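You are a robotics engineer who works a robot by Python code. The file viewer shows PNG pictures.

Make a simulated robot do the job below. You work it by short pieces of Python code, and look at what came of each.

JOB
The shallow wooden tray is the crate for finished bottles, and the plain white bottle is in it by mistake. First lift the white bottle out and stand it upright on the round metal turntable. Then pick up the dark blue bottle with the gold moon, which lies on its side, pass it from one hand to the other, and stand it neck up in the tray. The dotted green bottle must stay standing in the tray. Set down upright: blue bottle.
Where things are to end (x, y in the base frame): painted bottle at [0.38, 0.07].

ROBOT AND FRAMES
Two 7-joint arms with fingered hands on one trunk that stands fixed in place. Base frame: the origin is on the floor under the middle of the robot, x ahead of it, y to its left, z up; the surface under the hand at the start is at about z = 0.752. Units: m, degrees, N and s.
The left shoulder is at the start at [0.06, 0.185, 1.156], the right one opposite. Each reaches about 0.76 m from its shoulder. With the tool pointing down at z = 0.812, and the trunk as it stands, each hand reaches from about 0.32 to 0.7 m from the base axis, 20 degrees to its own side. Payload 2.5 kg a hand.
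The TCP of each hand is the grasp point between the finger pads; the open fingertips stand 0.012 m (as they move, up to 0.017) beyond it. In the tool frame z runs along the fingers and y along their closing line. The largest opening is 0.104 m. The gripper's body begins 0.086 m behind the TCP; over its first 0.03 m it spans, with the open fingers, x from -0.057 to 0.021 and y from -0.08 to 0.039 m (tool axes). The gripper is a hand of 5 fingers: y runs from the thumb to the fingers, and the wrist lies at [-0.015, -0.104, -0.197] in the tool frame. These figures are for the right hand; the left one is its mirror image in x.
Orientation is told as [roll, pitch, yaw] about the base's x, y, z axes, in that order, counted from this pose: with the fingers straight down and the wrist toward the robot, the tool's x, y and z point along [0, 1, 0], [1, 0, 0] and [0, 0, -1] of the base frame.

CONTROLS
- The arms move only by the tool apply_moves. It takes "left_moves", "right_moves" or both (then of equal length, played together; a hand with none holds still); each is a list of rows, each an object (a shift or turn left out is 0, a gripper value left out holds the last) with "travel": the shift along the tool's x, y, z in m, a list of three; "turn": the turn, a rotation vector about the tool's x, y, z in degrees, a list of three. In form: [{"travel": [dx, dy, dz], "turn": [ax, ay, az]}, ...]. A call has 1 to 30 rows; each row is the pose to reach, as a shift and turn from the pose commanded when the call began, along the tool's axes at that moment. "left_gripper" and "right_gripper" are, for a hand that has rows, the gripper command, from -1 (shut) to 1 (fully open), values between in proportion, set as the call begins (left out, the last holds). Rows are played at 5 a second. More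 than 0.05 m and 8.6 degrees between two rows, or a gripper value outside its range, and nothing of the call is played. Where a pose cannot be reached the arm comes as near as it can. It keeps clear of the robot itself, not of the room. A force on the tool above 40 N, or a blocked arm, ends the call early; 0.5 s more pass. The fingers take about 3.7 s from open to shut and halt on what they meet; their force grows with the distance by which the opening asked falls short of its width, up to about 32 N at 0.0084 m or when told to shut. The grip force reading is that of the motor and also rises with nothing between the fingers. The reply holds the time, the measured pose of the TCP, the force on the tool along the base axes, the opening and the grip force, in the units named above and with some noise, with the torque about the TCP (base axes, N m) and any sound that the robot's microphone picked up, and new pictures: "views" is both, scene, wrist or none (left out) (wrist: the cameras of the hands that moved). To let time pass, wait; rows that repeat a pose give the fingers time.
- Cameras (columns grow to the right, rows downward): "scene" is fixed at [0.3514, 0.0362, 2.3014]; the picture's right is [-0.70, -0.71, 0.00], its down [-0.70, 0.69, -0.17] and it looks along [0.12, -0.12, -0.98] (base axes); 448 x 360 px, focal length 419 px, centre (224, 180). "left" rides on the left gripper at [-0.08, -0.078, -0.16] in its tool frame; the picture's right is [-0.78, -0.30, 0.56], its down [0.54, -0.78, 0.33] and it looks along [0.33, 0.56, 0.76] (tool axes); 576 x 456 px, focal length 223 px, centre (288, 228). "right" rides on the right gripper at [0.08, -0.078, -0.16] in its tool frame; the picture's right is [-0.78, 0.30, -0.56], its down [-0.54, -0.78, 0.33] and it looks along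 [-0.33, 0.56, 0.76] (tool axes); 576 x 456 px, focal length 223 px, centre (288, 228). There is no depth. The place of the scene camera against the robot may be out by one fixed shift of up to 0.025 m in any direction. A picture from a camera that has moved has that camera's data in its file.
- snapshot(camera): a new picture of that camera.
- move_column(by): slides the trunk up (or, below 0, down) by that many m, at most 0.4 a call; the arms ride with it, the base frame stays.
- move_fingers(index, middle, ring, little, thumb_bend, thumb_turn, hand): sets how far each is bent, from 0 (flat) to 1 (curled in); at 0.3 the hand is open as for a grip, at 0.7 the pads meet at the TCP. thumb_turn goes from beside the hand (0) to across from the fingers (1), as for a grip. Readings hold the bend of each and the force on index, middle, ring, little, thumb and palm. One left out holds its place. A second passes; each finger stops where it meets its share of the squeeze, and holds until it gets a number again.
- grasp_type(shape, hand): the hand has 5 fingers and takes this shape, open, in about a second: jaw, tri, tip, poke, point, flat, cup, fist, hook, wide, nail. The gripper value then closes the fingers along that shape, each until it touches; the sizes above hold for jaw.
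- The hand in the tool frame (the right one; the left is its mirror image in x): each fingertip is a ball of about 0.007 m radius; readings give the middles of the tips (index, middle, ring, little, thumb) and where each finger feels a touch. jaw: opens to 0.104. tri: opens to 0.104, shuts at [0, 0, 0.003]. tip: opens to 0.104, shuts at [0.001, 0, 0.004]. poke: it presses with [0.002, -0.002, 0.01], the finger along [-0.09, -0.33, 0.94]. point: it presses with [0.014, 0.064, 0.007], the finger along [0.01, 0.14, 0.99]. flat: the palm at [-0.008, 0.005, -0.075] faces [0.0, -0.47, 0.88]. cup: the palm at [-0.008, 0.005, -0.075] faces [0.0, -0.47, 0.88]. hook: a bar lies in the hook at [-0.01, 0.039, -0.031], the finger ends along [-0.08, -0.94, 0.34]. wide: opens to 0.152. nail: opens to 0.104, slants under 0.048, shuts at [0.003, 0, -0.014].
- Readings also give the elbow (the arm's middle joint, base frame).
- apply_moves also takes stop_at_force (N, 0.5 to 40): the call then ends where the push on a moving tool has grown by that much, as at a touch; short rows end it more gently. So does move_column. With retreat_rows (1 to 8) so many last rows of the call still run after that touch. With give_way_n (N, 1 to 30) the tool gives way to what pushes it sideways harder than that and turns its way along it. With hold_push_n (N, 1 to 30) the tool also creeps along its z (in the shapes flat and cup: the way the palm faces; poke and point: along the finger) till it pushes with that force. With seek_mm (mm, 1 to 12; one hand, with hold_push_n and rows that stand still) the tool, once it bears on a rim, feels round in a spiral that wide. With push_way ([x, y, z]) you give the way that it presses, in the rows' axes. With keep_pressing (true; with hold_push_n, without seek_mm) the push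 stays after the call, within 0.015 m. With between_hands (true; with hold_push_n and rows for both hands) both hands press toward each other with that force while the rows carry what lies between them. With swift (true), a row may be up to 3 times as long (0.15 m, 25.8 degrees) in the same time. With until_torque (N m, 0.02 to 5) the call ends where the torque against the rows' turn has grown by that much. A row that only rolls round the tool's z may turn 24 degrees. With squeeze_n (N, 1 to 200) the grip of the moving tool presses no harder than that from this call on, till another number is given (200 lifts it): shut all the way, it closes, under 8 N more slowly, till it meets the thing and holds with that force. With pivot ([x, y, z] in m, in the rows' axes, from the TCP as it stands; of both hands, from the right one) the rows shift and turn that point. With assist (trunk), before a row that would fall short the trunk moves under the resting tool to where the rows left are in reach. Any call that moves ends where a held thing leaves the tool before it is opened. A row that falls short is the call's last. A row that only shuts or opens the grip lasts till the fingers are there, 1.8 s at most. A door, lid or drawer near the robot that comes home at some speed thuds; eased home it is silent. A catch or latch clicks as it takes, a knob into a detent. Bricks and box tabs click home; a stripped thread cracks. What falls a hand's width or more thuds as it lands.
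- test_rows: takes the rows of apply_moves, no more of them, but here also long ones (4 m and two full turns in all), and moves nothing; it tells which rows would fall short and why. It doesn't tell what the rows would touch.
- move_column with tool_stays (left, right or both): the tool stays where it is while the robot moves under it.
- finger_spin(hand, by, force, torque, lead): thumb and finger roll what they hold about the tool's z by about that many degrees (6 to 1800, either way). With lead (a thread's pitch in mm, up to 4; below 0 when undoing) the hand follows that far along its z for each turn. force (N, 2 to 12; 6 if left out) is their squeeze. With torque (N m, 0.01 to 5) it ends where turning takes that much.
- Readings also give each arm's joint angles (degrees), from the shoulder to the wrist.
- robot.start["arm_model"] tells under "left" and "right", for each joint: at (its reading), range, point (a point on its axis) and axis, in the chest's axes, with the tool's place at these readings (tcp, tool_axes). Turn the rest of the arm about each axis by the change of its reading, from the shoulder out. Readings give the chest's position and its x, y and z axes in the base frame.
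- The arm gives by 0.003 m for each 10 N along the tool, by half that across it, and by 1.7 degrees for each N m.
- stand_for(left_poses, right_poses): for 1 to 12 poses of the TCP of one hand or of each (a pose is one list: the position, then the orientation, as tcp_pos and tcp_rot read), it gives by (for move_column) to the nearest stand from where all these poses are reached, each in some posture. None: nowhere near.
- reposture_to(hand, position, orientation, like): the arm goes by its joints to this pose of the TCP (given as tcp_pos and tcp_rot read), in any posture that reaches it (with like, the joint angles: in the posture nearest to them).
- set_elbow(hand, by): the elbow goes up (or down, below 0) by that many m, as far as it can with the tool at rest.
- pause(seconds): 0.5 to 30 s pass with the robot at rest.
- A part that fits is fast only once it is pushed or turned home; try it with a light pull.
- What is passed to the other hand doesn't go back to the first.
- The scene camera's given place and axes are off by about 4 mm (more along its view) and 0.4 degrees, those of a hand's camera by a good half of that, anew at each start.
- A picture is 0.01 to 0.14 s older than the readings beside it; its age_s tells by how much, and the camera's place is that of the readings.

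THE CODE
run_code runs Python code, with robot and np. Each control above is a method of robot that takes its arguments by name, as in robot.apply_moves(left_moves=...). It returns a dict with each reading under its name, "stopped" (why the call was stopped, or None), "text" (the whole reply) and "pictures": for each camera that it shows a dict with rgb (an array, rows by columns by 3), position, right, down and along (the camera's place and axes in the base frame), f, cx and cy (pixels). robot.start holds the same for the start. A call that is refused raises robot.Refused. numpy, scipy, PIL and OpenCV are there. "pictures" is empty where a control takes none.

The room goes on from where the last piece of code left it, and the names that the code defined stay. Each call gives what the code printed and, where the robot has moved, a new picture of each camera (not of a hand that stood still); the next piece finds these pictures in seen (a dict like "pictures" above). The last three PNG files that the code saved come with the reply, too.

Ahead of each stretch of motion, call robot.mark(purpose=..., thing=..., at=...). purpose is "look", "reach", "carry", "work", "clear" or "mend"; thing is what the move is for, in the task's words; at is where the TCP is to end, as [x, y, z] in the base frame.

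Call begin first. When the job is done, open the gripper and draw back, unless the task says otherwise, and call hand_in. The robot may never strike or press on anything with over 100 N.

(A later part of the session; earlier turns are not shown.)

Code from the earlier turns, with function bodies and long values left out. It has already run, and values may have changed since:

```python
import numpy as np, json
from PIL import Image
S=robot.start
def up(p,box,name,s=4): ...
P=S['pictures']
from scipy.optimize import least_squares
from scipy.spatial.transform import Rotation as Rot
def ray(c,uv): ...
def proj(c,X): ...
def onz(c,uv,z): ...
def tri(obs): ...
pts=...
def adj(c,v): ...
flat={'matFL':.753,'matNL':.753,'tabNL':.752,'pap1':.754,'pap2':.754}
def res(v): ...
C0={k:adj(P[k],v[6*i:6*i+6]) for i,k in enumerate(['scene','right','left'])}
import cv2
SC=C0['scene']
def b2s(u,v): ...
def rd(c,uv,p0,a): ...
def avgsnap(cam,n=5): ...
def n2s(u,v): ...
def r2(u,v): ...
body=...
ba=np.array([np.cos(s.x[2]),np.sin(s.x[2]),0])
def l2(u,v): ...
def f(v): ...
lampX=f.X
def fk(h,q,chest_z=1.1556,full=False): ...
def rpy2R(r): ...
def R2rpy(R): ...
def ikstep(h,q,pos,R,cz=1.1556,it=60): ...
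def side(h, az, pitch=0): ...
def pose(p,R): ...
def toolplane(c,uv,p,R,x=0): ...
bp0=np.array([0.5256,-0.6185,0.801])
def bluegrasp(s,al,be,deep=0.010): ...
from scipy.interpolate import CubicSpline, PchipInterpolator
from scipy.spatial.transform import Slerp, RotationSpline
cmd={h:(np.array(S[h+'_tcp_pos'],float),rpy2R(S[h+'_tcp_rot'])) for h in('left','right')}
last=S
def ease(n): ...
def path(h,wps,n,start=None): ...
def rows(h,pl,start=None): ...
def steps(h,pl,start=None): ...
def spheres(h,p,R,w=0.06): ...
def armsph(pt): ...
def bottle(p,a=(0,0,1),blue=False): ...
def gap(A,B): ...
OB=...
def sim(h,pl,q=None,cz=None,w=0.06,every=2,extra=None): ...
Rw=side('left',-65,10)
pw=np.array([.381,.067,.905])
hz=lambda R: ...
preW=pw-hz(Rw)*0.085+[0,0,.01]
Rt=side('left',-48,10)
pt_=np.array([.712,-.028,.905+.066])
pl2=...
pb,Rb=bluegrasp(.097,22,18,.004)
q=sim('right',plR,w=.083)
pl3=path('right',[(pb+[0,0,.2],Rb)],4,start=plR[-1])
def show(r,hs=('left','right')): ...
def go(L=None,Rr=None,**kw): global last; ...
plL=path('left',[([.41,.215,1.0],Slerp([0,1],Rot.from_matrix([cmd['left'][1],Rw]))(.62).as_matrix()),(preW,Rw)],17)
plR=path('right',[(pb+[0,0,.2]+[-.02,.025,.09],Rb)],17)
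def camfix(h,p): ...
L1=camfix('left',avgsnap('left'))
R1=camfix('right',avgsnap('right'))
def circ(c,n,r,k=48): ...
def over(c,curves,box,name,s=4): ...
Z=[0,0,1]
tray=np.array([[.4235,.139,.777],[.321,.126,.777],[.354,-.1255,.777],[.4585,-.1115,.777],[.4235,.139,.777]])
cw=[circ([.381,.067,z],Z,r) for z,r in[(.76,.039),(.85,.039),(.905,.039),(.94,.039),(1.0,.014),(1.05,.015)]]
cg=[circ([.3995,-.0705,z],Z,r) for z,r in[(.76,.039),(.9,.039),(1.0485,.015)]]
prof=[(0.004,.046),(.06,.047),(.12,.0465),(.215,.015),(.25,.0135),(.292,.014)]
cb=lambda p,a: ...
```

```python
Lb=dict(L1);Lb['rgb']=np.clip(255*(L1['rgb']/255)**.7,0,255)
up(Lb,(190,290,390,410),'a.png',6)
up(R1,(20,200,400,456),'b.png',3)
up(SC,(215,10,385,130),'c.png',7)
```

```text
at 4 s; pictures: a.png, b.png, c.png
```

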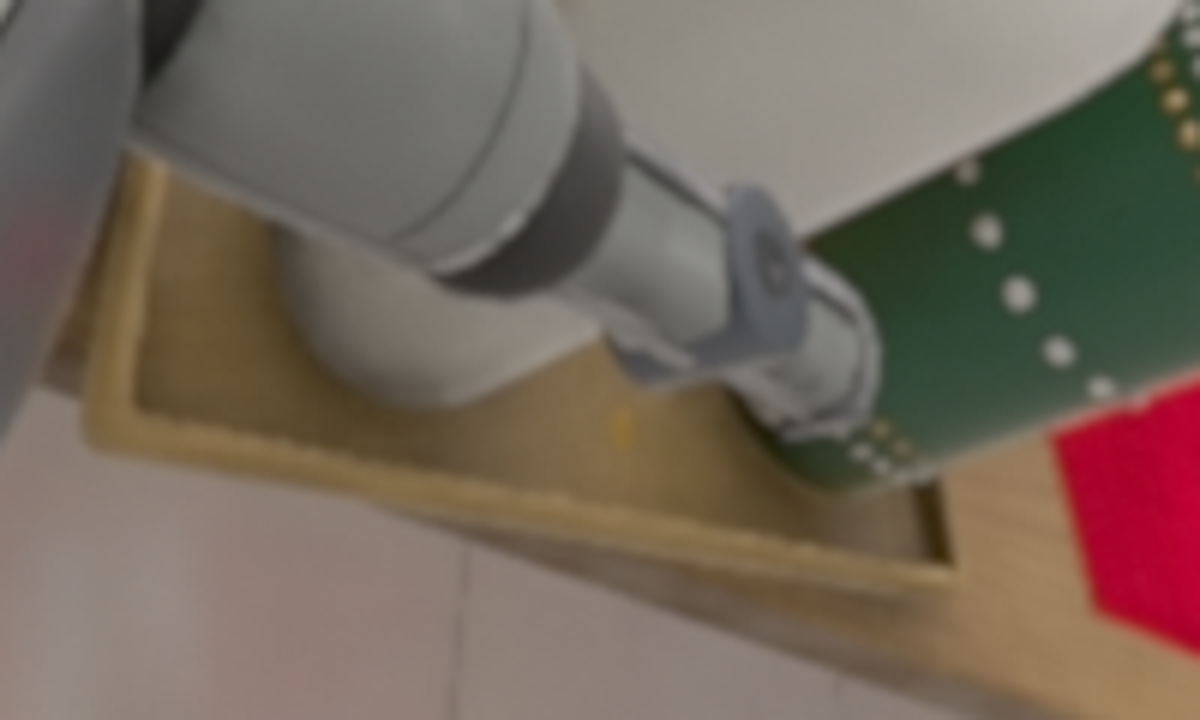

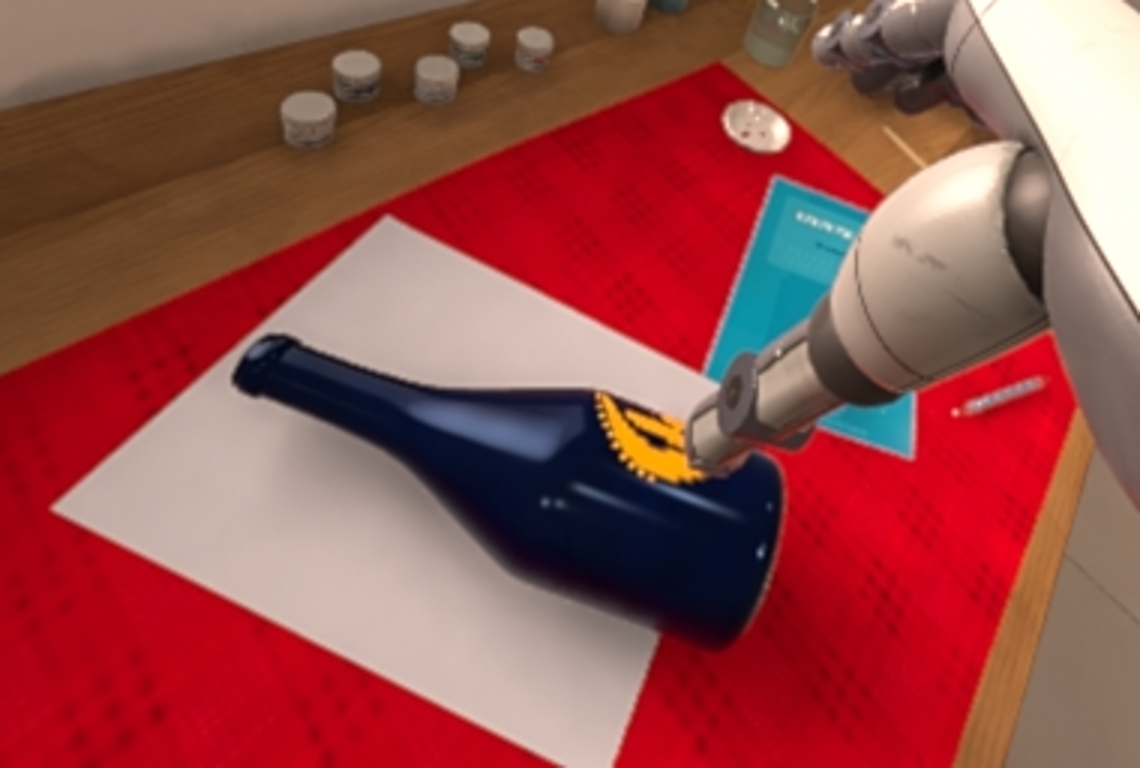

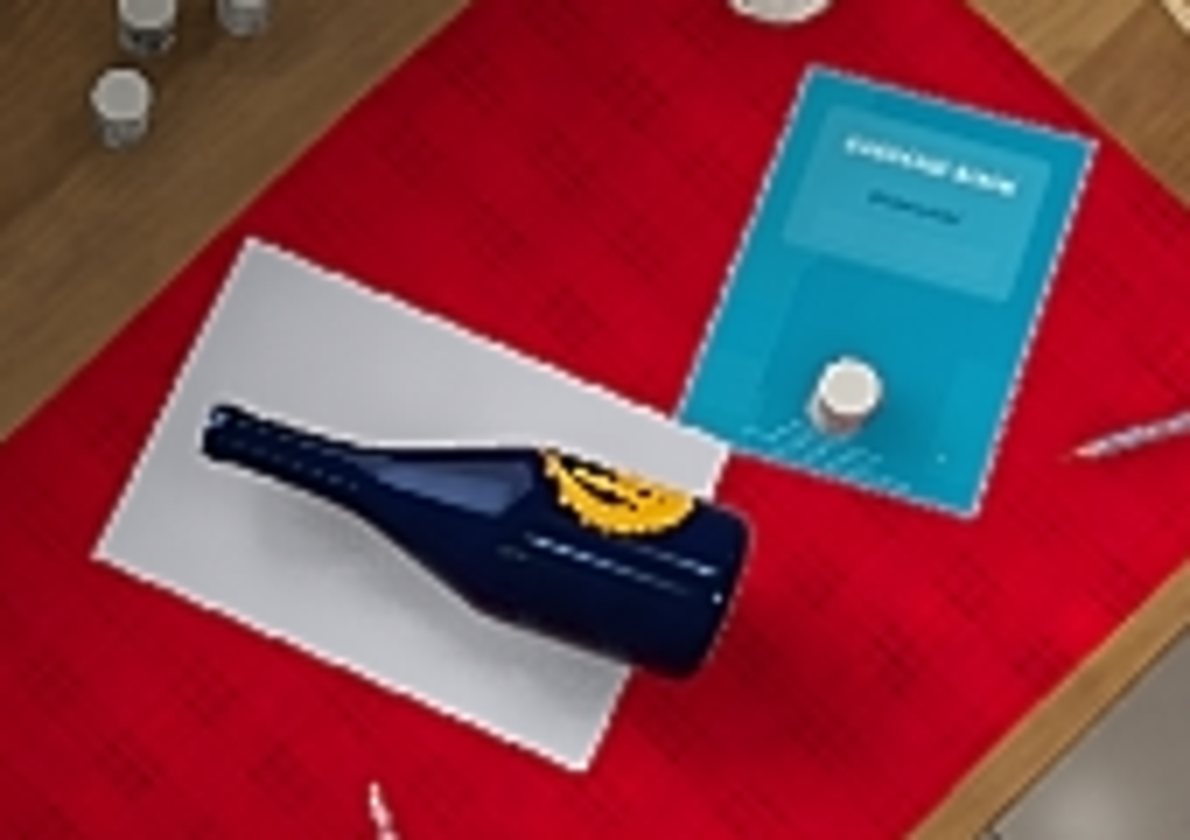

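```python
V={'scene':('scene',P['scene']),'right':('right',P['right']),'left':('left',P['left']),'l1':('left',avgsnap('left')),'r1':('right',avgsnap('right'))}
la=lambda u,v:(190+u/6,290+v/6); ra=lambda u,v:(20+u/3,200+v/3); sa=lambda u,v:(215+u/7,10+v/7); lb=lambda u,v:(190+u/3,80+v/3)
pts['matNL']['l1']=la(1096,607);pts['ydot']['l1']=la(624,428);pts['trNR']['l1']=la(962,580);pts['trNL']['l1']=la(112,425)
pts['sw']['l1']=lb(256,221);pts['sw']['scene']=(20+427/6,90+306/6);pts['tt']['l1']=lb(381,389)
pts['pap2']['r1']=ra(50,510);pts['pap2']['scene']=sa(90,556)
pts['pap3']=dict(r1=ra(388,213),scene=sa(249,236));pts['book']['r1']=ra(914,459);pts['book']['scene']=sa(976,519)
pts['book2']=dict(r1=ra(775,175),scene=sa(812,64));pts['pot']=dict(r1=ra(308,106),scene=sa(121,95))
flat['pap3']=.754
def adjc(c,v):
    A=np.c_[c['right'],c['down'],c['along']];M=A@Rot.from_rotvec(v[3:6]).as_matrix();c=dict(c)
    c['position']=np.array(c['position'])+A@v[:3];c['right'],c['down'],c['along']=M.T;return c
def bundle():
    global CV,CC,XX
    names=list(pts);vs=list(V);ci={'scene':0,'right':1,'left':2};n0=18+6*len(vs)
    X0=np.array([tri([(V[c][1],uv) for c,uv in pts[n].items()]) for n in names])
    cams=lambda v:{k:adjc(V[k][1],v[6*ci[V[k][0]]:][:6]+v[18+6*i:][:6]) for i,k in enumerate(vs)}
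    def res(v):
        C=cams(v);X=v[n0:].reshape(-1,3);r=[];zz=[]
        for n,x in zip(names,X):
            for c,uv in pts[n].items(): r+=list((proj(C[c],x)-uv)/(0.4 if c=='scene' else .6))
            if n in flat:r.append((x[2]-flat[n])/0.002)
            if n.startswith('tr'):zz.append(x[2])
        r+=list((zz-np.mean(zz))/.0005)
        r+=list(v[:3]/0.015)+list(v[3:6]/np.radians(.4))
        for i in(1,2): r+=list(v[6*i:6*i+3]/0.0025)+list(v[6*i+3:6*i+6]/np.radians(.25))
        r+=list((v[18:n0].reshape(-1,6)/([.0006]*3+[.0012]*3)).ravel())
        return np.array(r)
    s=least_squares(res,np.r_[np.zeros(n0),X0.ravel()],loss='soft_l1',f_scale=2);v=s.x
    CV={k:v[6*i:6*i+6] for k,i in ci.items()};CC=cams(v);XX=dict(zip(names,v[n0:].reshape(-1,3)))
    print(s.cost,CV)
    for n in names:print(n,XX[n],{c:round(float(np.linalg.norm(proj(CC[c],XX[n])-uv)),1) for c,uv in pts[n].items()})
bundle()
rb=lambda u,v:(80+u/5,290+v/5)
bodyo=[('scene' if c is SC else 'right',uv) for c,uv in body]+[('r1',rb(*p)) for p in[(580,517),(680,556),(780,594),(860,627),(735,211),(800,240),(835,253),(965,303)]]
necko=[('r1',rb(*p)) for p in[(215,131),(290,158),(160,216),(240,251)]]+[('scene',b2s(*p)) for p in[(230,168),(215,240),(130,210)]]
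def f(v):
    p0=np.array([v[0],v[1],v[4]]);a=np.array([np.cos(v[2]),np.sin(v[2]),0]); r=[]
    for c,uv in bodyo: r.append((abs(rd(CC[c],uv,p0,a)[1])-v[3])*(2 if c=='r1' else 1))
    for c,uv in necko: r.append((abs(rd(CC[c],uv,p0,a)[1])-v[5])*(2 if c=='r1' else 1))
    r.append((rd(CC['r1'],rb(1000,325),p0,a)[0]+rd(CC['r1'],rb(912,635),p0,a)[0])/2)
    r.append((v[4]-v[3]-0.754)*.5)
    return np.array(r)*1000
s=least_squares(f,[0.525,-0.62,0.45,0.046,0.8,.014]);print(s.x,s.fun,np.degrees(s.x[2]))
bp0=np.array([s.x[0],s.x[1],s.x[4]]);ba=np.array([np.cos(s.x[2]),np.sin(s.x[2]),0])
for p in[(150,107),(190,113),(88,185),(130,209),(215,131),(290,158),(380,189),(440,199),(560,200),(690,198),(330,295),(380,332),(470,428),(550,502)]:print(p,np.round(rd(CC['r1'],rb(*p),bp0,ba),4))
print('white',onz(CC['scene'],(212.6,253.4),1.048),onz(CC['scene'],(213.5,253.4),.93))
for p in[(300,572),(400,507),(450,472),(430,737),(550,677),(270,817),(640,420),(720,367),(700,505),(770,457)]:print(np.round(rd(CC['l1'],lb(*p),np.array([.381,.067,0]),np.array([0,0,1.])),4))
```

```text
16.739057990718734 {'scene': array([-0.008 ,  0.0017,  0.0017, -0.0022, -0.0031,  0.0002]), 'right': array([-0.0013,  0.001 ,  0.0014,  0.0039, -0.0029, -0.0033]), 'left': array([-0.0017,  0.0016,  0.0043,  0.0011, -0.0077,  0.0007])}
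matFL [ 0.8824 -0.2033  0.7529] {'scene': 0.2, 'right': 0.7, 'left': 0.2}
matNL [ 0.3698 -0.2056  0.7538] {'scene': 0.1, 'right': 0.2, 'l1': 0.2}
tt [ 0.7288 -0.0204  0.8227] {'scene': 0.5, 'right': 0.9, 'left': 0.3, 'l1': 0.9}
tabNL [0.3404 0.2182 0.752 ] {'scene': 0.1, 'left': 0.1}
trFL [0.426 0.144 0.764] {'scene': 0.7, 'left': 0.5}
trNL [0.3211 0.1306 0.764 ] {'scene': 0.4, 'left': 0.7, 'l1': 0.5}
trFR [ 0.4613 -0.1086  0.7641] {'scene': 0.3, 'right': 0.3}
trNR [ 0.3553 -0.1226  0.7641] {'scene': 0.2, 'right': 0.3, 'l1': 0.3}
sw [1.0061 0.1118 0.7754] {'right': 0.3, 'left': 0.4, 'l1': 0.4, 'scene': 0.1}
pap1 [ 0.518  -0.5104  0.7537] {'scene': 0.3, 'right': 0.4}
pap2 [ 0.7972 -0.4046  0.7537] {'scene': 0.3, 'right': 0.3, 'r1': 0.2}
book [ 0.4693 -0.7693  0.7576] {'scene': 0.4, 'right': 0.6, 'r1': 0.3}
gdot [0.42   0.0399 0.7567] {'scene': 0.1, 'right': 0.1}
ydot [ 0.3626 -0.0031  0.7556] {'scene': 0.3, 'right': 0.1, 'l1': 0.4}
gtop [ 0.4012 -0.0682  1.0459] {'scene': 0.1, 'right': 0.1}
pap3 [ 0.8724 -0.6033  0.7543] {'r1': 0.3, 'scene': 0.2}
book2 [ 0.7219 -0.911   0.7496] {'r1': 0.1, 'scene': 0.0}
pot [ 0.9733 -0.5998  0.7819] {'r1': 0.1, 'scene': 0.1}
[ 0.5291 -0.6123  0.4475  0.0465  0.8045  0.0134] [ 0.5628  0.3422  0.4481 -0.0665  0.6323 -0.0585 -0.1933  0.1648  0.0713 -0.2694 -0.1843  0.0529  0.0671 -0.0564  1.7629  0.6498 -1.5563 -0.6416
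 -0.1567  1.3925  0.4899 -1.3347 -0.8114  0.1564 -0.7411  0.3413 -0.736   1.4468  0.0044 -0.1175 -0.5088  0.      1.9958] 25.63791631936827
(150, 107) [0.2899 0.0128]
(190, 113) [0.2783 0.0152]
(88, 185) [ 0.2906 -0.0122]
(130, 209) [ 0.2757 -0.0141]
(215, 131) [0.2684 0.0131]
(290, 158) [0.2434 0.0136]
(380, 189) [0.2133 0.0146]
(440, 199) [0.1947 0.0181]
(560, 200) [0.1593 0.0305]
(690, 198) [0.1194 0.0454]
(330, 295) [ 0.2092 -0.0165]
(380, 332) [ 0.1899 -0.0208]
(470, 428) [ 0.1513 -0.0351]
(550, 502) [ 0.1195 -0.0449]
white [0.3822 0.0698 1.048 ] [0.3826 0.0703 0.93  ]
[ 0.8616 -0.0433]
[ 0.9154 -0.0407]
[ 0.9395 -0.0403]
[0.8743 0.0362]
[0.9274 0.0361]
[0.7824 0.0363]
[ 0.9993 -0.0187]
[ 1.0256 -0.0187]
[0.9971 0.0121]
[1.0199 0.0102]
at 4 s; pictures: none, as the robot has not moved
```

```python
OB['green']=bottle([.401,-.068,.756]);OB['blue']=bottle(bp0,ba,True)
pw=np.array([.383,.0703,.905])+hz(Rw)*0.007
robot.mark(purpose='reach',thing='white bottle',at=[float(x) for x in pw])
r=go(path('left',[(pw,Rw)],6))
if r['stopped'] is None and max(r['left_finger forces'])<1:
    r=go([(pw,Rw)],left_gripper=-1)
```

```text
left err [-0.001  -0.0023  0.0024] [-0.2176  0.2294  0.1003]
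t 5.5 stopped None chest [0.0001, 0.0009, 1.1559]
left {'tcp_pos': [0.385, 0.0617, 0.9074], 'tcp_rot': [-80.1, 0.3, 25.1], 'force': [-0.2, 0.1, -0.7], 'ft_torque': [0.01, 0.02, 0.02], 'gripper_width': 0.104, 'finger_force': 0.1, 'bend': [0.3, 0.3, 0.3, 0.3, 0.3, 0.97], 'finger forces': [0.1, 0.1, 0.1, 0.0, 0.0, 0.0], 'fingertips': [[-0.0059, 0.0573, 0.003], [0.0109, 0.0593, 0.0042], [0.0281, 0.0599, -0.0005], [0.0428, 0.0572, -0.0198], [-0.0005, -0.0589, 0.0021]], 'joint angles': [-29.1, 10.4, -3.1, 126.9, 59.2, -23.9, 32.5], 'elbow': [-0.0509, 0.234, 0.9124]}
left joints allow a turn about the tool's z of [10.0, -10.0]
left err [-0.0007 -0.002   0.0023] [ 0.0423 -0.0906 -0.    ]
t 7.6 stopped None chest [0.0002, 0.001, 1.1559]
left {'tcp_pos': [0.3853, 0.062, 0.9073], 'tcp_rot': [-80.0, -0.1, 25.0], 'force': [1.9, 0.5, -0.4], 'mean force': [0.79, 0.11, 0.04], 'ft_torque': [0.13, -0.18, -0.05], 'gripper_width': 0.0607, 'finger_force': 32.0, 'bend': [0.43, 0.42, 0.42, 0.45, 0.51, 0.99], 'finger forces': [16.0, 9.6, 4.7, 4.2, 32.5, 0.0], 'fingertips': [[-0.0053, 0.0415, 0.0043], [0.011, 0.0423, 0.0034], [0.0276, 0.0438, 0.0002], [0.0429, 0.0415, -0.0131], [-0.0005, -0.0377, 0.0038]], 'touch': [[-0.0057, 0.0377, 0.0008], [0.0112, 0.0393, 0.0023], [0.0279, 0.0403, -0.0017], [0.0419, 0.0379, -0.0122], [-0.0013, -0.0349, -0.0005]], 'joint angles': [-29.0, 10.8, -3.2, 126.8, 59.6, -23.6, 32.0], 'elbow': [-0.0503, 0.2358, 0.9154]}
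left joints allow a turn about the tool's z of [10.0, -10.0]
at 8 s; pictures: scene, left
```

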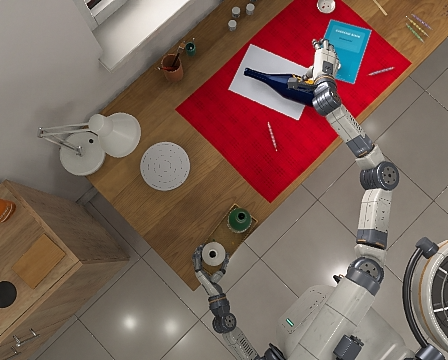

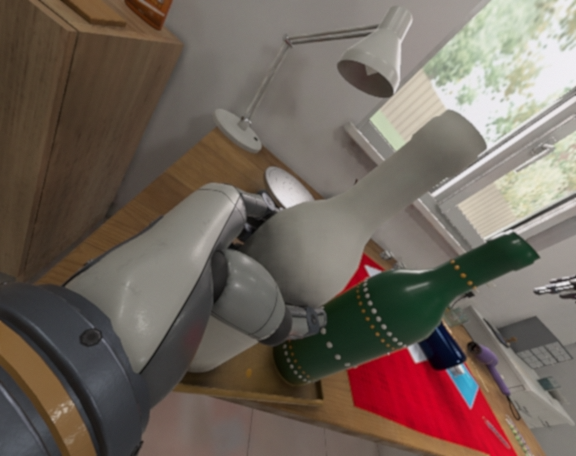

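```python
def meas(h,r=None):
    r=r or last;return np.array(r[h+'_tcp_pos'],float),rpy2R(r[h+'_tcp_rot'])
def cam(h,n=3): return adjc(avgsnap(h,n),CV[h])
Rt=side('left',-52,10)
pt_=np.array([.718,-.024,.905+.067])+hz(Rt)*.007
pl=path('left',[(pw+[0.002,0.002,.04],Rw),(pw+[.05,.01,.08],side('left',-63,10)),([.60,.03,1.005],side('left',-56,10)),(pt_+[0,0,.016],Rt)],18)
print(steps('left',pl));t=robot.test_rows(left_moves=rows('left',pl+[(pt_-[0,0,.01],Rt)]))['text'];print(t)
print(min(np.linalg.norm(p[:2]-[.401,-.068]) for p,R in pl))
if t.startswith('every'):
    robot.mark(purpose='carry',thing='white bottle',at=[float(x) for x in pt_])
    r=go(pl)
    c=cam('left');p,R=meas('left');pg,Rg=np.array([0.3853,0.062,0.9073]),Rw
    mv=lambda X:(np.array(X)-pg)@Rg@R.T+p
    cw=[mv(circ([.3828,.0703,z],Z,r_)) for z,r_ in[(.757,.038),(.85,.038),(.905,.038),(.94,.038),(1.0,.015),(1.046,.015)]]
    over(c,cw+[circ(XX['tt'],Z,.09)],(140,0,576,456),'a.png',2)
```

```text
(np.float64(0.0325), np.float64(1.26))
every row is in reach
left fingertips at the last pose, as now bent (base frame): [[0.758, -0.007, 0.967], [0.757, -0.004, 0.95], [0.753, 0.002, 0.934], [0.742, 0.013, 0.922], [0.694, -0.055, 0.962]]
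0.13306531428393745
left err [-0.0009 -0.0008  0.0001] [-0.2807  0.035  -0.1997]
t 11.7 stopped None chest [0.0005, 0.001, 1.1556]
left {'tcp_pos': [0.7214, -0.0303, 0.9881], 'tcp_rot': [-80.2, 0.2, 37.8], 'force': [-0.2, 0.2, -4.9], 'ft_torque': [-0.04, -0.01, -0.02], 'gripper_width': 0.0587, 'finger_force': 31.9, 'bend': [0.44, 0.43, 0.42, 0.46, 0.55, 1.0], 'finger forces': [14.4, 9.3, 4.9, 4.4, 33.2, 0.0], 'fingertips': [[-0.007, 0.0407, 0.0037], [0.0109, 0.0415, 0.0039], [0.0276, 0.0438, 0.0002], [0.0429, 0.0415, -0.0131], [-0.0001, -0.0397, 0.0035]], 'touch': [[-0.0063, 0.0381, 0.0011], [0.0113, 0.0383, 0.0028], [0.0276, 0.0385, -0.0008], [0.0432, 0.0381, -0.0113], [0.001, -0.036, -0.0004]], 'joint angles': [48.9, -4.6, -24.8, 50.5, -9.9, -16.9, 110.0], 'elbow': [0.2726, 0.1564, 0.9934]}
left joints allow a turn about the tool's z of [40.0, -70.0]
at 12 s; pictures: scene, left, a.png
```

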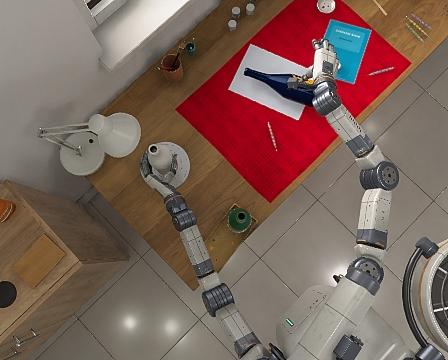

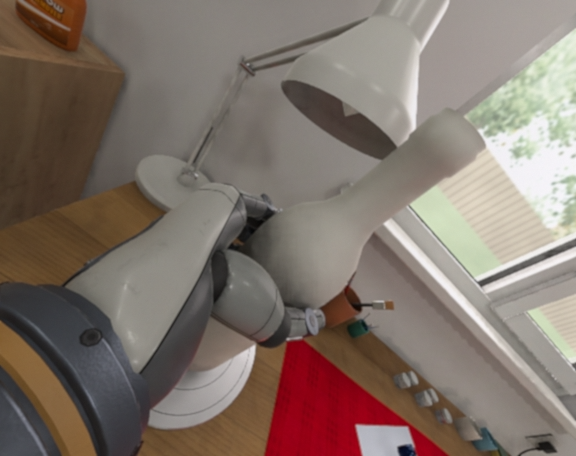

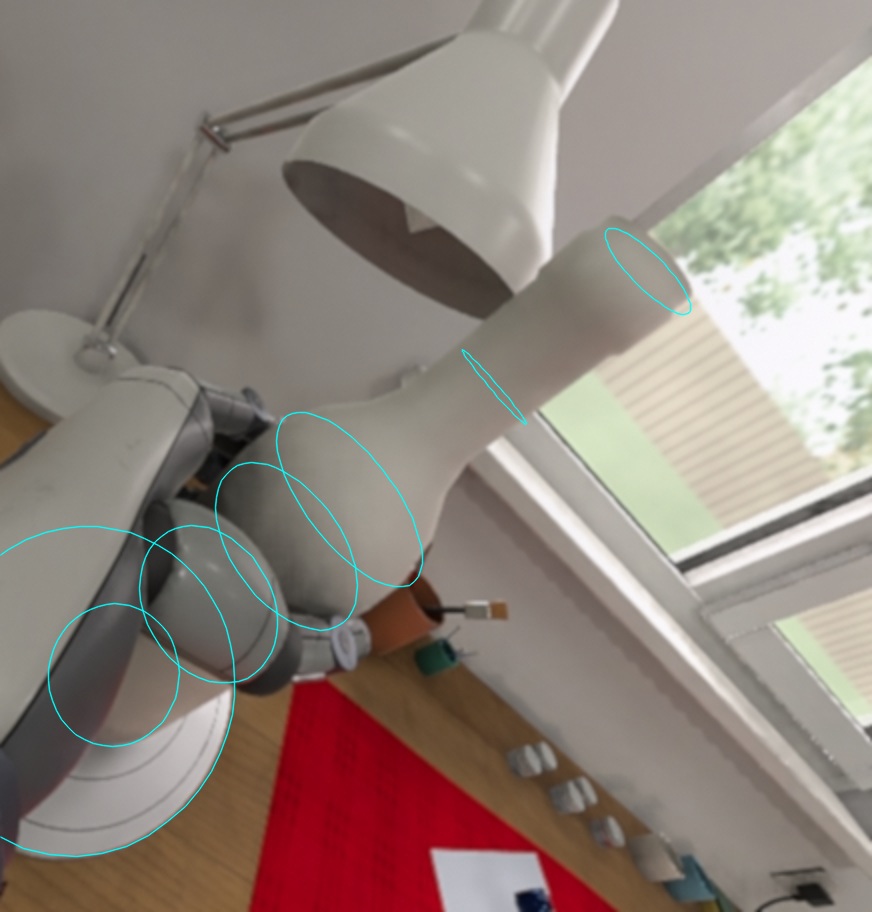

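```python
p0=cmd['left'][0]
r=go([(p0-[0,0,d],Rt) for d in(.004,.008,.011,.0135,.016,.0185,.021,.0235,.026)],stop_at_force=4)
```

```text
left err [-0.0008 -0.0005  0.01  ] [-0.0788 -0.0616  0.    ]
t 13.7 stopped stopped in row 8 (left hand): the force on the tool changed by as much as was asked; the commanded pose now lies on the row's line, as far along as the tool got chest [0.0003, -0.0014, 1.1575]
left {'tcp_pos': [0.7215, -0.03, 0.972], 'tcp_rot': [-80.1, 0.0, 38.0], 'force': [1.7, 0.8, -0.7], 'ft_torque': [0.09, 0.02, 0.03], 'gripper_width': 0.0584, 'finger_force': 32.5, 'bend': [0.44, 0.43, 0.42, 0.46, 0.55, 1.0], 'finger forces': [15.3, 9.2, 4.6, 4.2, 32.9, 0.0], 'fingertips': [[-0.007, 0.0407, 0.0037], [0.0109, 0.0415, 0.0039], [0.0268, 0.0435, 0.0004], [0.0429, 0.0415, -0.0131], [-0.0001, -0.0397, 0.0035]], 'touch': [[-0.0063, 0.0377, 0.002], [0.012, 0.0374, 0.0025], [0.0283, 0.0384, -0.0014], [0.043, 0.0376, -0.0122], [-0.0002, -0.0366, -0.001]], 'joint angles': [50.1, -2.7, -31.5, 46.9, -20.2, -14.6, 126.8], 'elbow': [0.2794, 0.1605, 0.9953]}
left joints allow a turn about the tool's z of [30.0, -70.0]
stopped in row 8 (left hand) the force on the tool changed by as much as was asked; the commanded pose now lies on the row's line, as far along as the tool got
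at 14 s; pictures: scene, left
```

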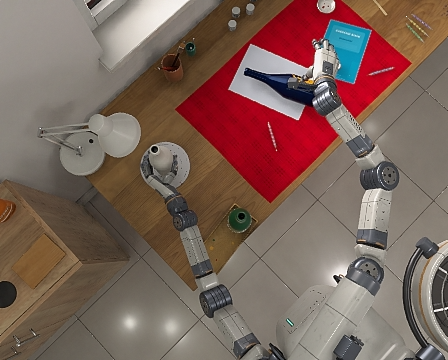

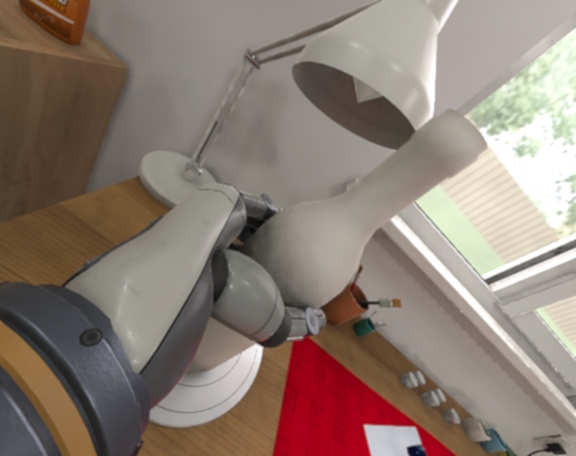

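```python
OB['white']=bottle([.7175,-.024,.822]);bp0=np.array([.5291,-.6128,.802]);OB['blue']=bottle(bp0,ba,True)
dz=np.array([0,0,.08])   # trunk will stand this much higher at the handover
pb,Rb=bluegrasp(.097,22,18,.004)
H=np.array([.55,-.18,.90])
Rh=side('right',45,-18);ph=H+[0,0,.097]+hz(Rh)*.004
pl=path('right',[(pb+[0,0,.2],Rb)],2)+path('right',[(ph-dz,Rh)],16,start=(pb+[0,0,.2],Rb))
print(steps('right',pl[2:],pl[1]));print(robot.test_rows(right_moves=rows('right',pl))['text'])
sim('right',[(p+dz,R) for p,R in pl],cz=1.236,w=.07)
p0=cmd['left'][0];Rwait=side('left',-66,0);pwait=np.array([.53,.12,1.08])
plc=path('left',[(p0-hz(Rt)*.075+[0,0,.01],Rt),(pwait,Rwait)],11);print(steps('left',plc))
Rn=side('left',-76,0);pn=H+[0,0,.258]
Rf=side('left',-72,0);pf=np.array([.381,.07,1.014])
pl2=path('left',[(pn-hz(Rn)*.09-dz,Rn),(pn-dz,Rn)],6,start=plc[-1])+path('left',[(np.array([.54,0,1.12])-dz,Rn),(pf+[0,0,.03]-dz,Rf),(pf-dz,Rf),(pf-dz-hz(Rf)*.09,Rf)],12,start=(pn-dz,Rn))
print(robot.test_rows(left_moves=rows('left',plc+pl2))['text'])
q=sim('left',plc);sim('left',[(p+dz,R) for p,R in pl2],q,1.236)
```

```text
(np.float64(0.0343), np.float64(8.17))
every row is in reach
right fingertips at the last pose, as now bent (base frame): [[0.593, -0.216, 0.924], [0.598, -0.213, 0.908], [0.599, -0.212, 0.891], [0.588, -0.22, 0.87], [0.512, -0.133, 0.918]]
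0 [ 0.605 -0.563  1.123] [  75   59  -58   58 -152   58 -108] e0.000 elb [ 0.21 -0.41  1.21] {} tab 0.334
2 [ 0.615 -0.562  1.076] [  70   57  -59   54 -153   50 -103] e0.000 elb [ 0.21 -0.4   1.19] {} tab 0.288
4 [ 0.609 -0.524  1.068] [  63   63  -57   68 -151   49  -93] e0.000 elb [ 0.19 -0.42  1.18] {} tab 0.284
6 [ 0.601 -0.471  1.057] [  52   69  -54   82 -153   42  -75] e0.000 elb [ 0.15 -0.43  1.18] {} tab 0.278
8 [ 0.59  -0.408  1.044] [  23   65  -25   92 -164   35  -64] e0.000 elb [ 0.13 -0.43  1.13] {} tab 0.268
10 [ 0.58  -0.341  1.031] [   6   40    0   97 -164   27  -81] e0.000 elb [ 0.1  -0.36  1.03] {} tab 0.239
12 [ 0.569 -0.278  1.018] [   2   29    1   96 -164   11  -83] e0.000 elb [ 0.09 -0.31  1.  ] {} tab 0.210
14 [ 0.561 -0.225  1.007] [   1   22   -4   90 -163   -6  -82] e0.000 elb [ 0.09 -0.28  0.98] {} tab 0.165
16 [ 0.555 -0.188  0.999] [   3   17   -9   83 -162  -19  -80] e0.000 elb [ 0.09 -0.26  0.98] {'green': 0.089} tab 0.130
17 [ 0.553 -0.177  0.997] [   4   16  -10   81 -162  -22  -80] e0.000 elb [ 0.1  -0.26  0.98] {'green': 0.08} tab 0.120
(np.float64(0.0328), np.float64(2.91))
every row is in reach
left fingertips at the last pose, as now bent (base frame): [[0.393, 0.165, 0.942], [0.394, 0.165, 0.925], [0.395, 0.17, 0.909], [0.389, 0.182, 0.893], [0.317, 0.141, 0.936]]
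0 [ 0.715 -0.02   0.973] [ 48   0 -34  52 -17 -17 126] e0.000 elb [0.27 0.18 0.99] {'green': 0.096, 'white': 0.01, 'lamp': 0.098} tab 0.167
2 [0.687 0.017 0.979] [ 43  11 -37  69  -9 -23 125] e0.000 elb [0.25 0.23 0.97] {'white': 0.029, 'lamp': 0.099} tab 0.173
4 [0.646 0.055 0.994] [ 37  25 -38  85   1 -24 125] e0.000 elb [0.22 0.29 0.97] {'white': 0.064} tab 0.186
6 [0.598 0.089 1.023] [ 33  39 -38  99  10 -20 127] e0.000 elb [0.19 0.34 0.98] {} tab 0.213
8 [0.556 0.111 1.057] [ 29  51 -35 110  16 -17 130] e0.000 elb [0.16 0.39 1.01] {} tab 0.243
10 [0.53 0.12 1.08] [ 26  57 -32 115  19 -15 133] e0.000 elb [0.14 0.41 1.03] {} tab 0.263
0 [0.529 0.089 1.16 ] [ 29  52 -35 116  18 -19 131] e0.000 elb [0.16 0.39 1.09] {} tab 0.343
2 [ 0.528 -0.032  1.158] [ 37  32 -44 112  11 -28 126] e0.000 elb [0.21 0.32 1.06] {} tab 0.305
4 [ 0.54  -0.15   1.158] [ 42   9 -50  96   2 -31 125] e0.000 elb [0.25 0.21 1.05] {'green': 0.061} tab 0.284
6 [ 0.55  -0.156  1.156] [ 44   8 -50  93   2 -29 124] e0.000 elb [0.26 0.21 1.05] {'green': 0.06} tab 0.271
8 [ 0.547 -0.074  1.143] [ 41  24 -49 101  11 -24 125] e0.000 elb [0.24 0.28 1.05] {'green': 0.098, 'white': 0.093} tab 0.285
10 [0.539 0.004 1.118] [ 36  40 -47 105  16 -13 126] e0.000 elb [0.2  0.35 1.07] {'green': 0.099} tab 0.297
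12 [0.43  0.057 1.082] [ -2  48 -25 126   4  -9 127] e0.000 elb [0.07 0.38 1.05] {'green': 0.091} tab 0.265
14 [0.381 0.07  1.014] [-22  40 -17 123  -4   5 122] e0.000 elb [-0.    0.36  1.04] {} tab 0.198
16 [0.363 0.126 1.014] [-34  47  -5 122  -1  15 125] e0.000 elb [-0.03  0.38  1.07] {} tab 0.198
17 [0.353 0.156 1.014] [-40  50   2 120   1  21 126] e0.000 elb [-0.04  0.39  1.09] {} tab 0.201
at 14 s; pictures: scene
```

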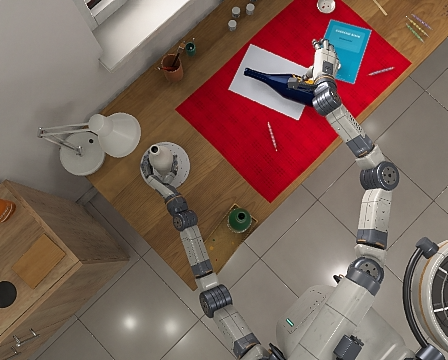

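```python
cmd['left']=(np.array([.7223,-.0295,.972]),Rt);p0=cmd['left'][0]
pwait=np.array([.53,.10,1.08]);Rwait=side('left',-70,0)
robot.mark(purpose='clear',thing='white bottle',at=[float(x) for x in pwait])
r=go([(p0,Rt)],left_gripper=1)
if r['left_gripper_width']>.098 and max(r['left_finger forces'])<1:
    r=go(path('left',[(p0-hz(Rt)*.075+[0,0,.008],Rt),(pwait,Rwait)],11))
```

```text
left err [-0.0007 -0.0004 -0.0001] [-0.0788 -0.0616  0.    ]
t 15.3 stopped None chest [0.0002, -0.0013, 1.1575]
left {'tcp_pos': [0.7216, -0.0299, 0.9719], 'tcp_rot': [-80.1, 0.0, 38.0], 'force': [-0.1, 0.4, -0.2], 'mean force': [0.06, -0.15, -0.41], 'ft_torque': [0.0, 0.02, 0.01], 'gripper_width': 0.0987, 'finger_force': 0.1, 'bend': [0.31, 0.3, 0.3, 0.32, 0.33, 0.97], 'finger forces': [0.0, 0.0, 0.1, 0.0, 0.0, 0.1], 'fingertips': [[-0.0059, 0.0574, 0.0031], [0.0115, 0.0579, 0.0038], [0.028, 0.06, -0.0002], [0.0432, 0.0555, -0.0189], [-0.0001, -0.0582, 0.0023]], 'joint angles': [50.1, -2.7, -31.5, 46.8, -20.2, -14.5, 126.7], 'elbow': [0.2794, 0.1605, 0.9953]}
left joints allow a turn about the tool's z of [30.0, -70.0]
left err [-0.0016  0.0005  0.0005] [ 0.2222 -0.0254  0.1002]
t 17.9 stopped None chest [0.0002, -0.0013, 1.1575]
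left {'tcp_pos': [0.5284, 0.1005, 1.0805], 'tcp_rot': [-89.8, -0.1, 20.1], 'force': [0.0, 0.0, 0.1], 'ft_torque': [0.0, 0.02, -0.01], 'gripper_width': 0.0986, 'finger_force': 0.0, 'bend': [0.31, 0.3, 0.3, 0.31, 0.33, 0.97], 'finger forces': [0.1, 0.0, 0.0, 0.1, 0.1, 0.0], 'fingertips': [[-0.0059, 0.0574, 0.0031], [0.0115, 0.0579, 0.0038], [0.028, 0.06, -0.0002], [0.0433, 0.058, -0.0198], [-0.0001, -0.0582, 0.0023]], 'joint angles': [31.3, 56.7, -37.1, 113.7, 26.6, -12.7, 126.4], 'elbow': [0.1569, 0.4057, 1.0316]}
left joints allow a turn about the tool's z of [360.0, -170.0]
at 18 s; pictures: scene, left
```

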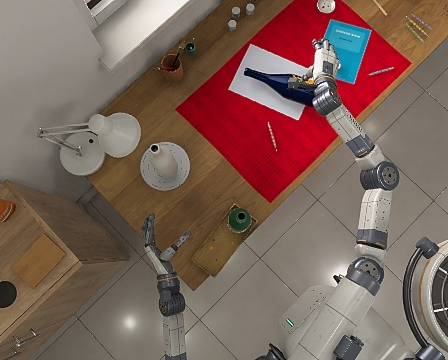

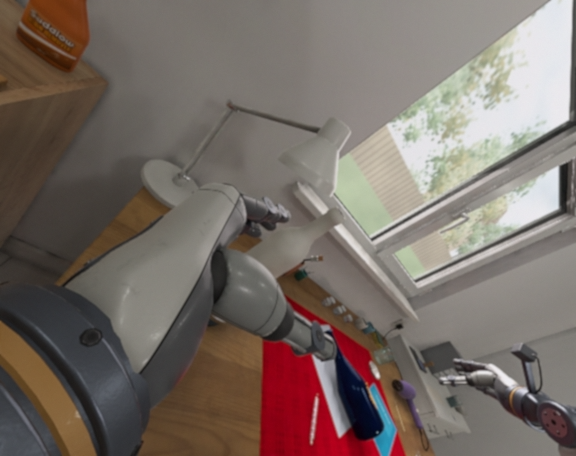

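```python
SCe=adjc(avgsnap('scene',6),CV['scene'])
robot.mark(purpose='reach',thing='dark blue bottle',at=[float(x) for x in pb])
r=robot.grasp_type(shape='wide',hand='right');show(r,['right'])
r=robot.move_column(by=-0.2);last=r;show(r)
for h in cmd: cmd[h]=(cmd[h][0]-[0,0,.2],cmd[h][1])
R2=cam('right');over(R2,cb(bp0,ba),(0,150,450,456),'a.png',3)
up(SCe,(185,195,265,285),'b.png',10)
```

```text
t 18.8 stopped None chest [0.0002, -0.0013, 1.1575]
right {'tcp_pos': [0.5924, -0.5524, 1.0867], 'tcp_rot': [17.9, -21.9, -64.5], 'force': [-0.8, 0.2, -0.3], 'ft_torque': [-0.02, 0.01, 0.02], 'gripper_width': 0.1498, 'finger_force': 0.0, 'bend': [0.15, 0.18, 0.16, 0.05, 0.0, 1.0], 'finger forces': [0.1, 0.1, 0.0, 0.1, 0.0, 0.0], 'fingertips': [[0.0061, 0.0826, -0.0137], [-0.0101, 0.0808, -0.0124], [-0.0277, 0.0799, -0.0138], [-0.0439, 0.0721, -0.0337], [0.0003, -0.0831, -0.0143]], 'joint angles': [79.4, 61.0, -57.3, 64.2, -150.5, 65.9, -111.0], 'elbow': [0.2072, -0.412, 1.139]}
t 21.8 stopped None chest [-0.0001, 0.0004, 0.9566]
left {'tcp_pos': [0.5294, 0.1013, 0.88], 'tcp_rot': [-89.8, -0.2, 20.1], 'force': [-0.8, 0.0, 0.0], 'ft_torque': [-0.03, 0.02, 0.0], 'gripper_width': 0.0986, 'finger_force': 0.1, 'bend': [0.31, 0.3, 0.3, 0.31, 0.33, 0.97], 'finger forces': [0.0, 0.0, 0.0, 0.0, 0.1, 0.0], 'fingertips': [[-0.0059, 0.0574, 0.0031], [0.0115, 0.0579, 0.0038], [0.028, 0.06, -0.0002], [0.0433, 0.058, -0.0198], [-0.0001, -0.0582, 0.0023]], 'joint angles': [31.7, 56.9, -37.6, 113.7, 25.6, -12.5, 127.5], 'elbow': [0.1529, 0.4052, 0.8296]}
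right {'tcp_pos': [0.5925, -0.5526, 0.8879], 'tcp_rot': [17.9, -21.9, -64.6], 'force': [0.0, -0.6, 0.3], 'ft_torque': [0.02, 0.02, 0.0], 'gripper_width': 0.1516, 'finger_force': 0.1, 'bend': [0.14, 0.16, 0.13, 0.02, 0.0, 1.0], 'finger forces': [0.1, 0.0, 0.1, 0.0, 0.0, 0.0], 'fingertips': [[0.0064, 0.082, -0.0152], [-0.0113, 0.0832, -0.0132], [-0.0285, 0.0839, -0.0168], [-0.0442, 0.0757, -0.0355], [-0.0001, -0.0835, -0.0147]], 'joint angles': [79.6, 60.9, -57.3, 64.1, -150.4, 66.0, -111.1], 'elbow': [0.2046, -0.4131, 0.941]}
at 22 s; pictures: scene, right, left, a.png, b.png
```

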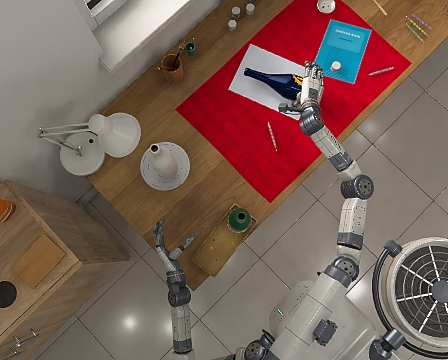

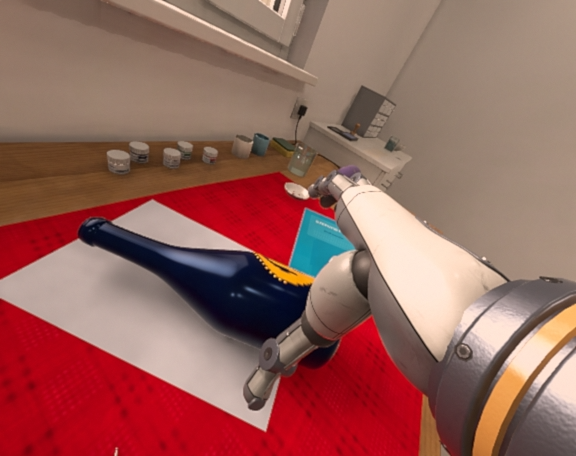

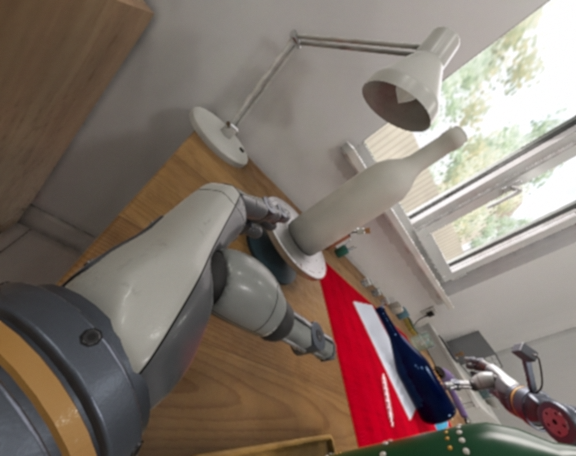

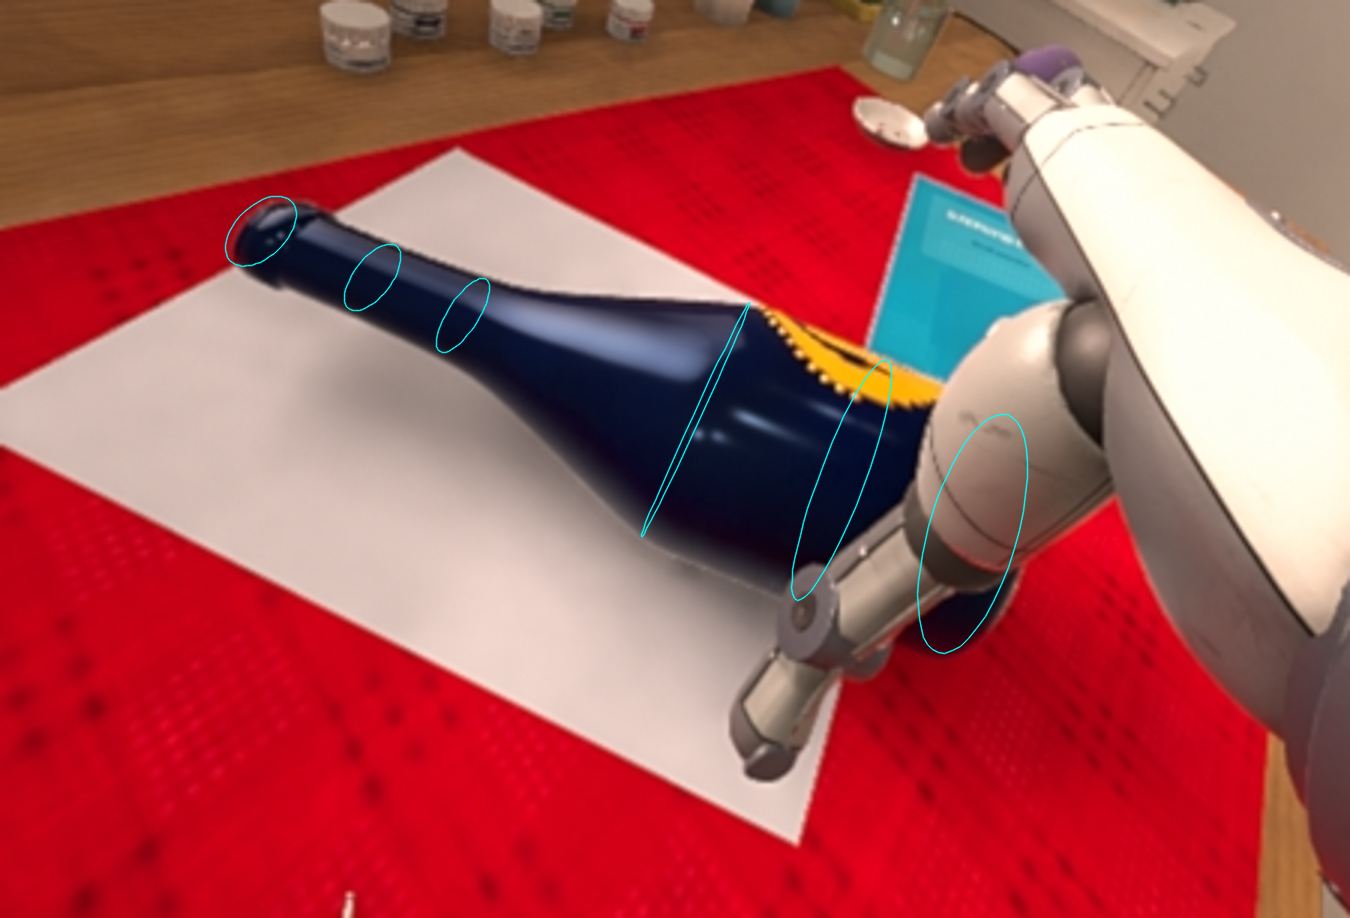

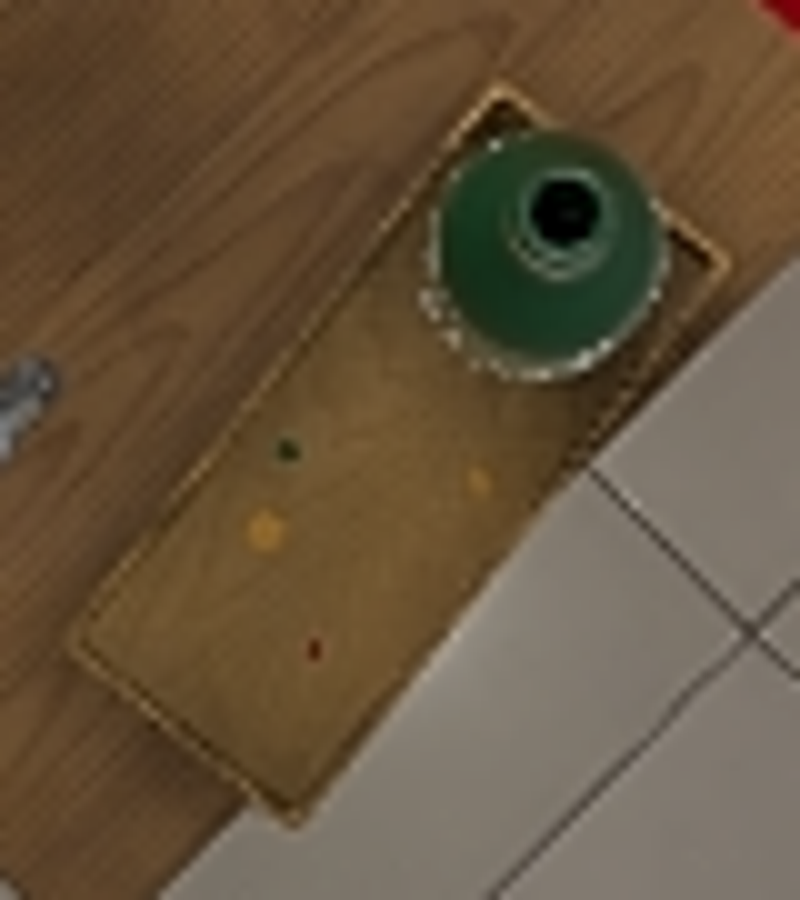

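```python
bp0=np.array([.528,-.6128,.801]);OB['blue']=bottle(bp0,ba,True)
pb,Rb=bluegrasp(.097,22,18,.005)
pl=path('right',[(pb+[.001,-.0004,0],Rb)],8);sim('right',pl,w=.07,every=1)
t=robot.test_rows(right_moves=rows('right',pl))['text'];print(t)
if t.startswith('every'):
    r=go(None,pl,right_gripper=.7)
    if r['stopped'] is None and max(r['right_finger forces'])<1 and np.linalg.norm(meas('right')[0]-pb)<.004:
        r=go(None,[pl[-1]],right_gripper=-1)
```

```text
0 [ 0.595 -0.554  0.881] [  79   61  -58   63 -151   64 -111] e0.000 elb [ 0.21 -0.41  0.94] {'blue': 0.046} tab 0.092
1 [ 0.598 -0.557  0.871] [  78   60  -58   62 -151   63 -110] e0.000 elb [ 0.21 -0.41  0.94] {'blue': 0.038} tab 0.082
2 [ 0.602 -0.56   0.857] [  76   60  -58   60 -152   60 -109] e0.000 elb [ 0.21 -0.41  0.93] {'blue': 0.029} tab 0.068
3 [ 0.605 -0.563  0.842] [  75   59  -59   58 -152   58 -108] e0.000 elb [ 0.21 -0.41  0.93] {'blue': 0.021} tab 0.053
4 [ 0.609 -0.566  0.827] [  74   58  -59   55 -153   55 -107] e0.000 elb [ 0.22 -0.4   0.92] {'blue': 0.015} tab 0.038
5 [ 0.613 -0.569  0.813] [  73   56  -59   53 -153   53 -107] e0.000 elb [ 0.22 -0.4   0.92] {'blue': 0.011} tab 0.024
6 [ 0.616 -0.572  0.803] [  72   55  -59   50 -154   51 -106] e0.000 elb [ 0.22 -0.4   0.91] {'blue': 0.004} tab 0.014
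7 [ 0.617 -0.573  0.796] [  72   55  -60   49 -154   50 -106] e0.000 elb [ 0.22 -0.4   0.91] {'blue': 0.001} tab 0.007
every row is in reach
right fingertips at the last pose, as now bent (base frame): [[0.646, -0.635, 0.841], [0.633, -0.645, 0.835], [0.618, -0.654, 0.834], [0.593, -0.652, 0.841], [0.575, -0.499, 0.778]]
right err [-0.0034  0.0003 -0.0008] [ 0.0101  0.2105 -0.2127]
t 23.9 stopped None chest [-0.0001, 0.0004, 0.9566]
right {'tcp_pos': [0.6139, -0.5726, 0.7956], 'tcp_rot': [17.8, -21.9, -64.5], 'force': [0.0, -0.6, -0.1], 'ft_torque': [-0.01, 0.04, 0.02], 'gripper_width': 0.1297, 'finger_force': 0.0, 'bend': [0.24, 0.23, 0.21, 0.13, 0.0, 1.0], 'finger forces': [0.0, 0.0, 0.0, 0.6, 0.0, 0.0], 'fingertips': [[0.0063, 0.0717, -0.0048], [-0.0108, 0.0716, -0.0043], [-0.028, 0.0721, -0.009], [-0.0436, 0.0697, -0.0286], [0.0004, -0.0722, -0.0064]], 'touch': [None, None, None, [-0.0483, 0.0343, -0.0571], None], 'joint angles': [71.5, 55.6, -59.9, 50.5, -153.7, 50.7, -105.6], 'elbow': [0.2174, -0.3987, 0.914]}
right joints allow a turn about the tool's z of [30.0, -30.0]
right err [-0.0037  0.0001 -0.0009] [ 0.0502  0.1268 -0.1753]
t 26.2 stopped None chest [-0.0002, 0.0005, 0.9566]
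right {'tcp_pos': [0.6136, -0.5728, 0.7955], 'tcp_rot': [17.9, -21.9, -64.5], 'force': [-1.0, 0.5, 1.9], 'mean force': [0.05, -0.09, 0.91], 'ft_torque': [-0.06, 0.09, 0.04], 'gripper_width': 0.0918, 'finger_force': 31.9, 'bend': [0.33, 0.34, 0.35, 0.15, 0.34, 0.97], 'finger forces': [17.5, 9.6, 6.3, 3.8, 35.4, 0.0], 'fingertips': [[0.0064, 0.0559, 0.0028], [-0.0126, 0.054, 0.0044], [-0.0279, 0.0537, -0.0001], [-0.0432, 0.0679, -0.0274], [0.0022, -0.0508, 0.0039]], 'touch': [[0.0076, 0.0483, -0.016], [-0.0118, 0.0509, 0.0032], [-0.0276, 0.049, -0.0019], [-0.0477, 0.035, -0.0552], [0.0024, -0.0425, -0.0187]], 'joint angles': [71.4, 55.7, -59.8, 50.5, -153.6, 50.6, -105.6], 'elbow': [0.2174, -0.3987, 0.914]}
right joints allow a turn about the tool's z of [30.0, -30.0]
at 26 s; pictures: scene, right
```

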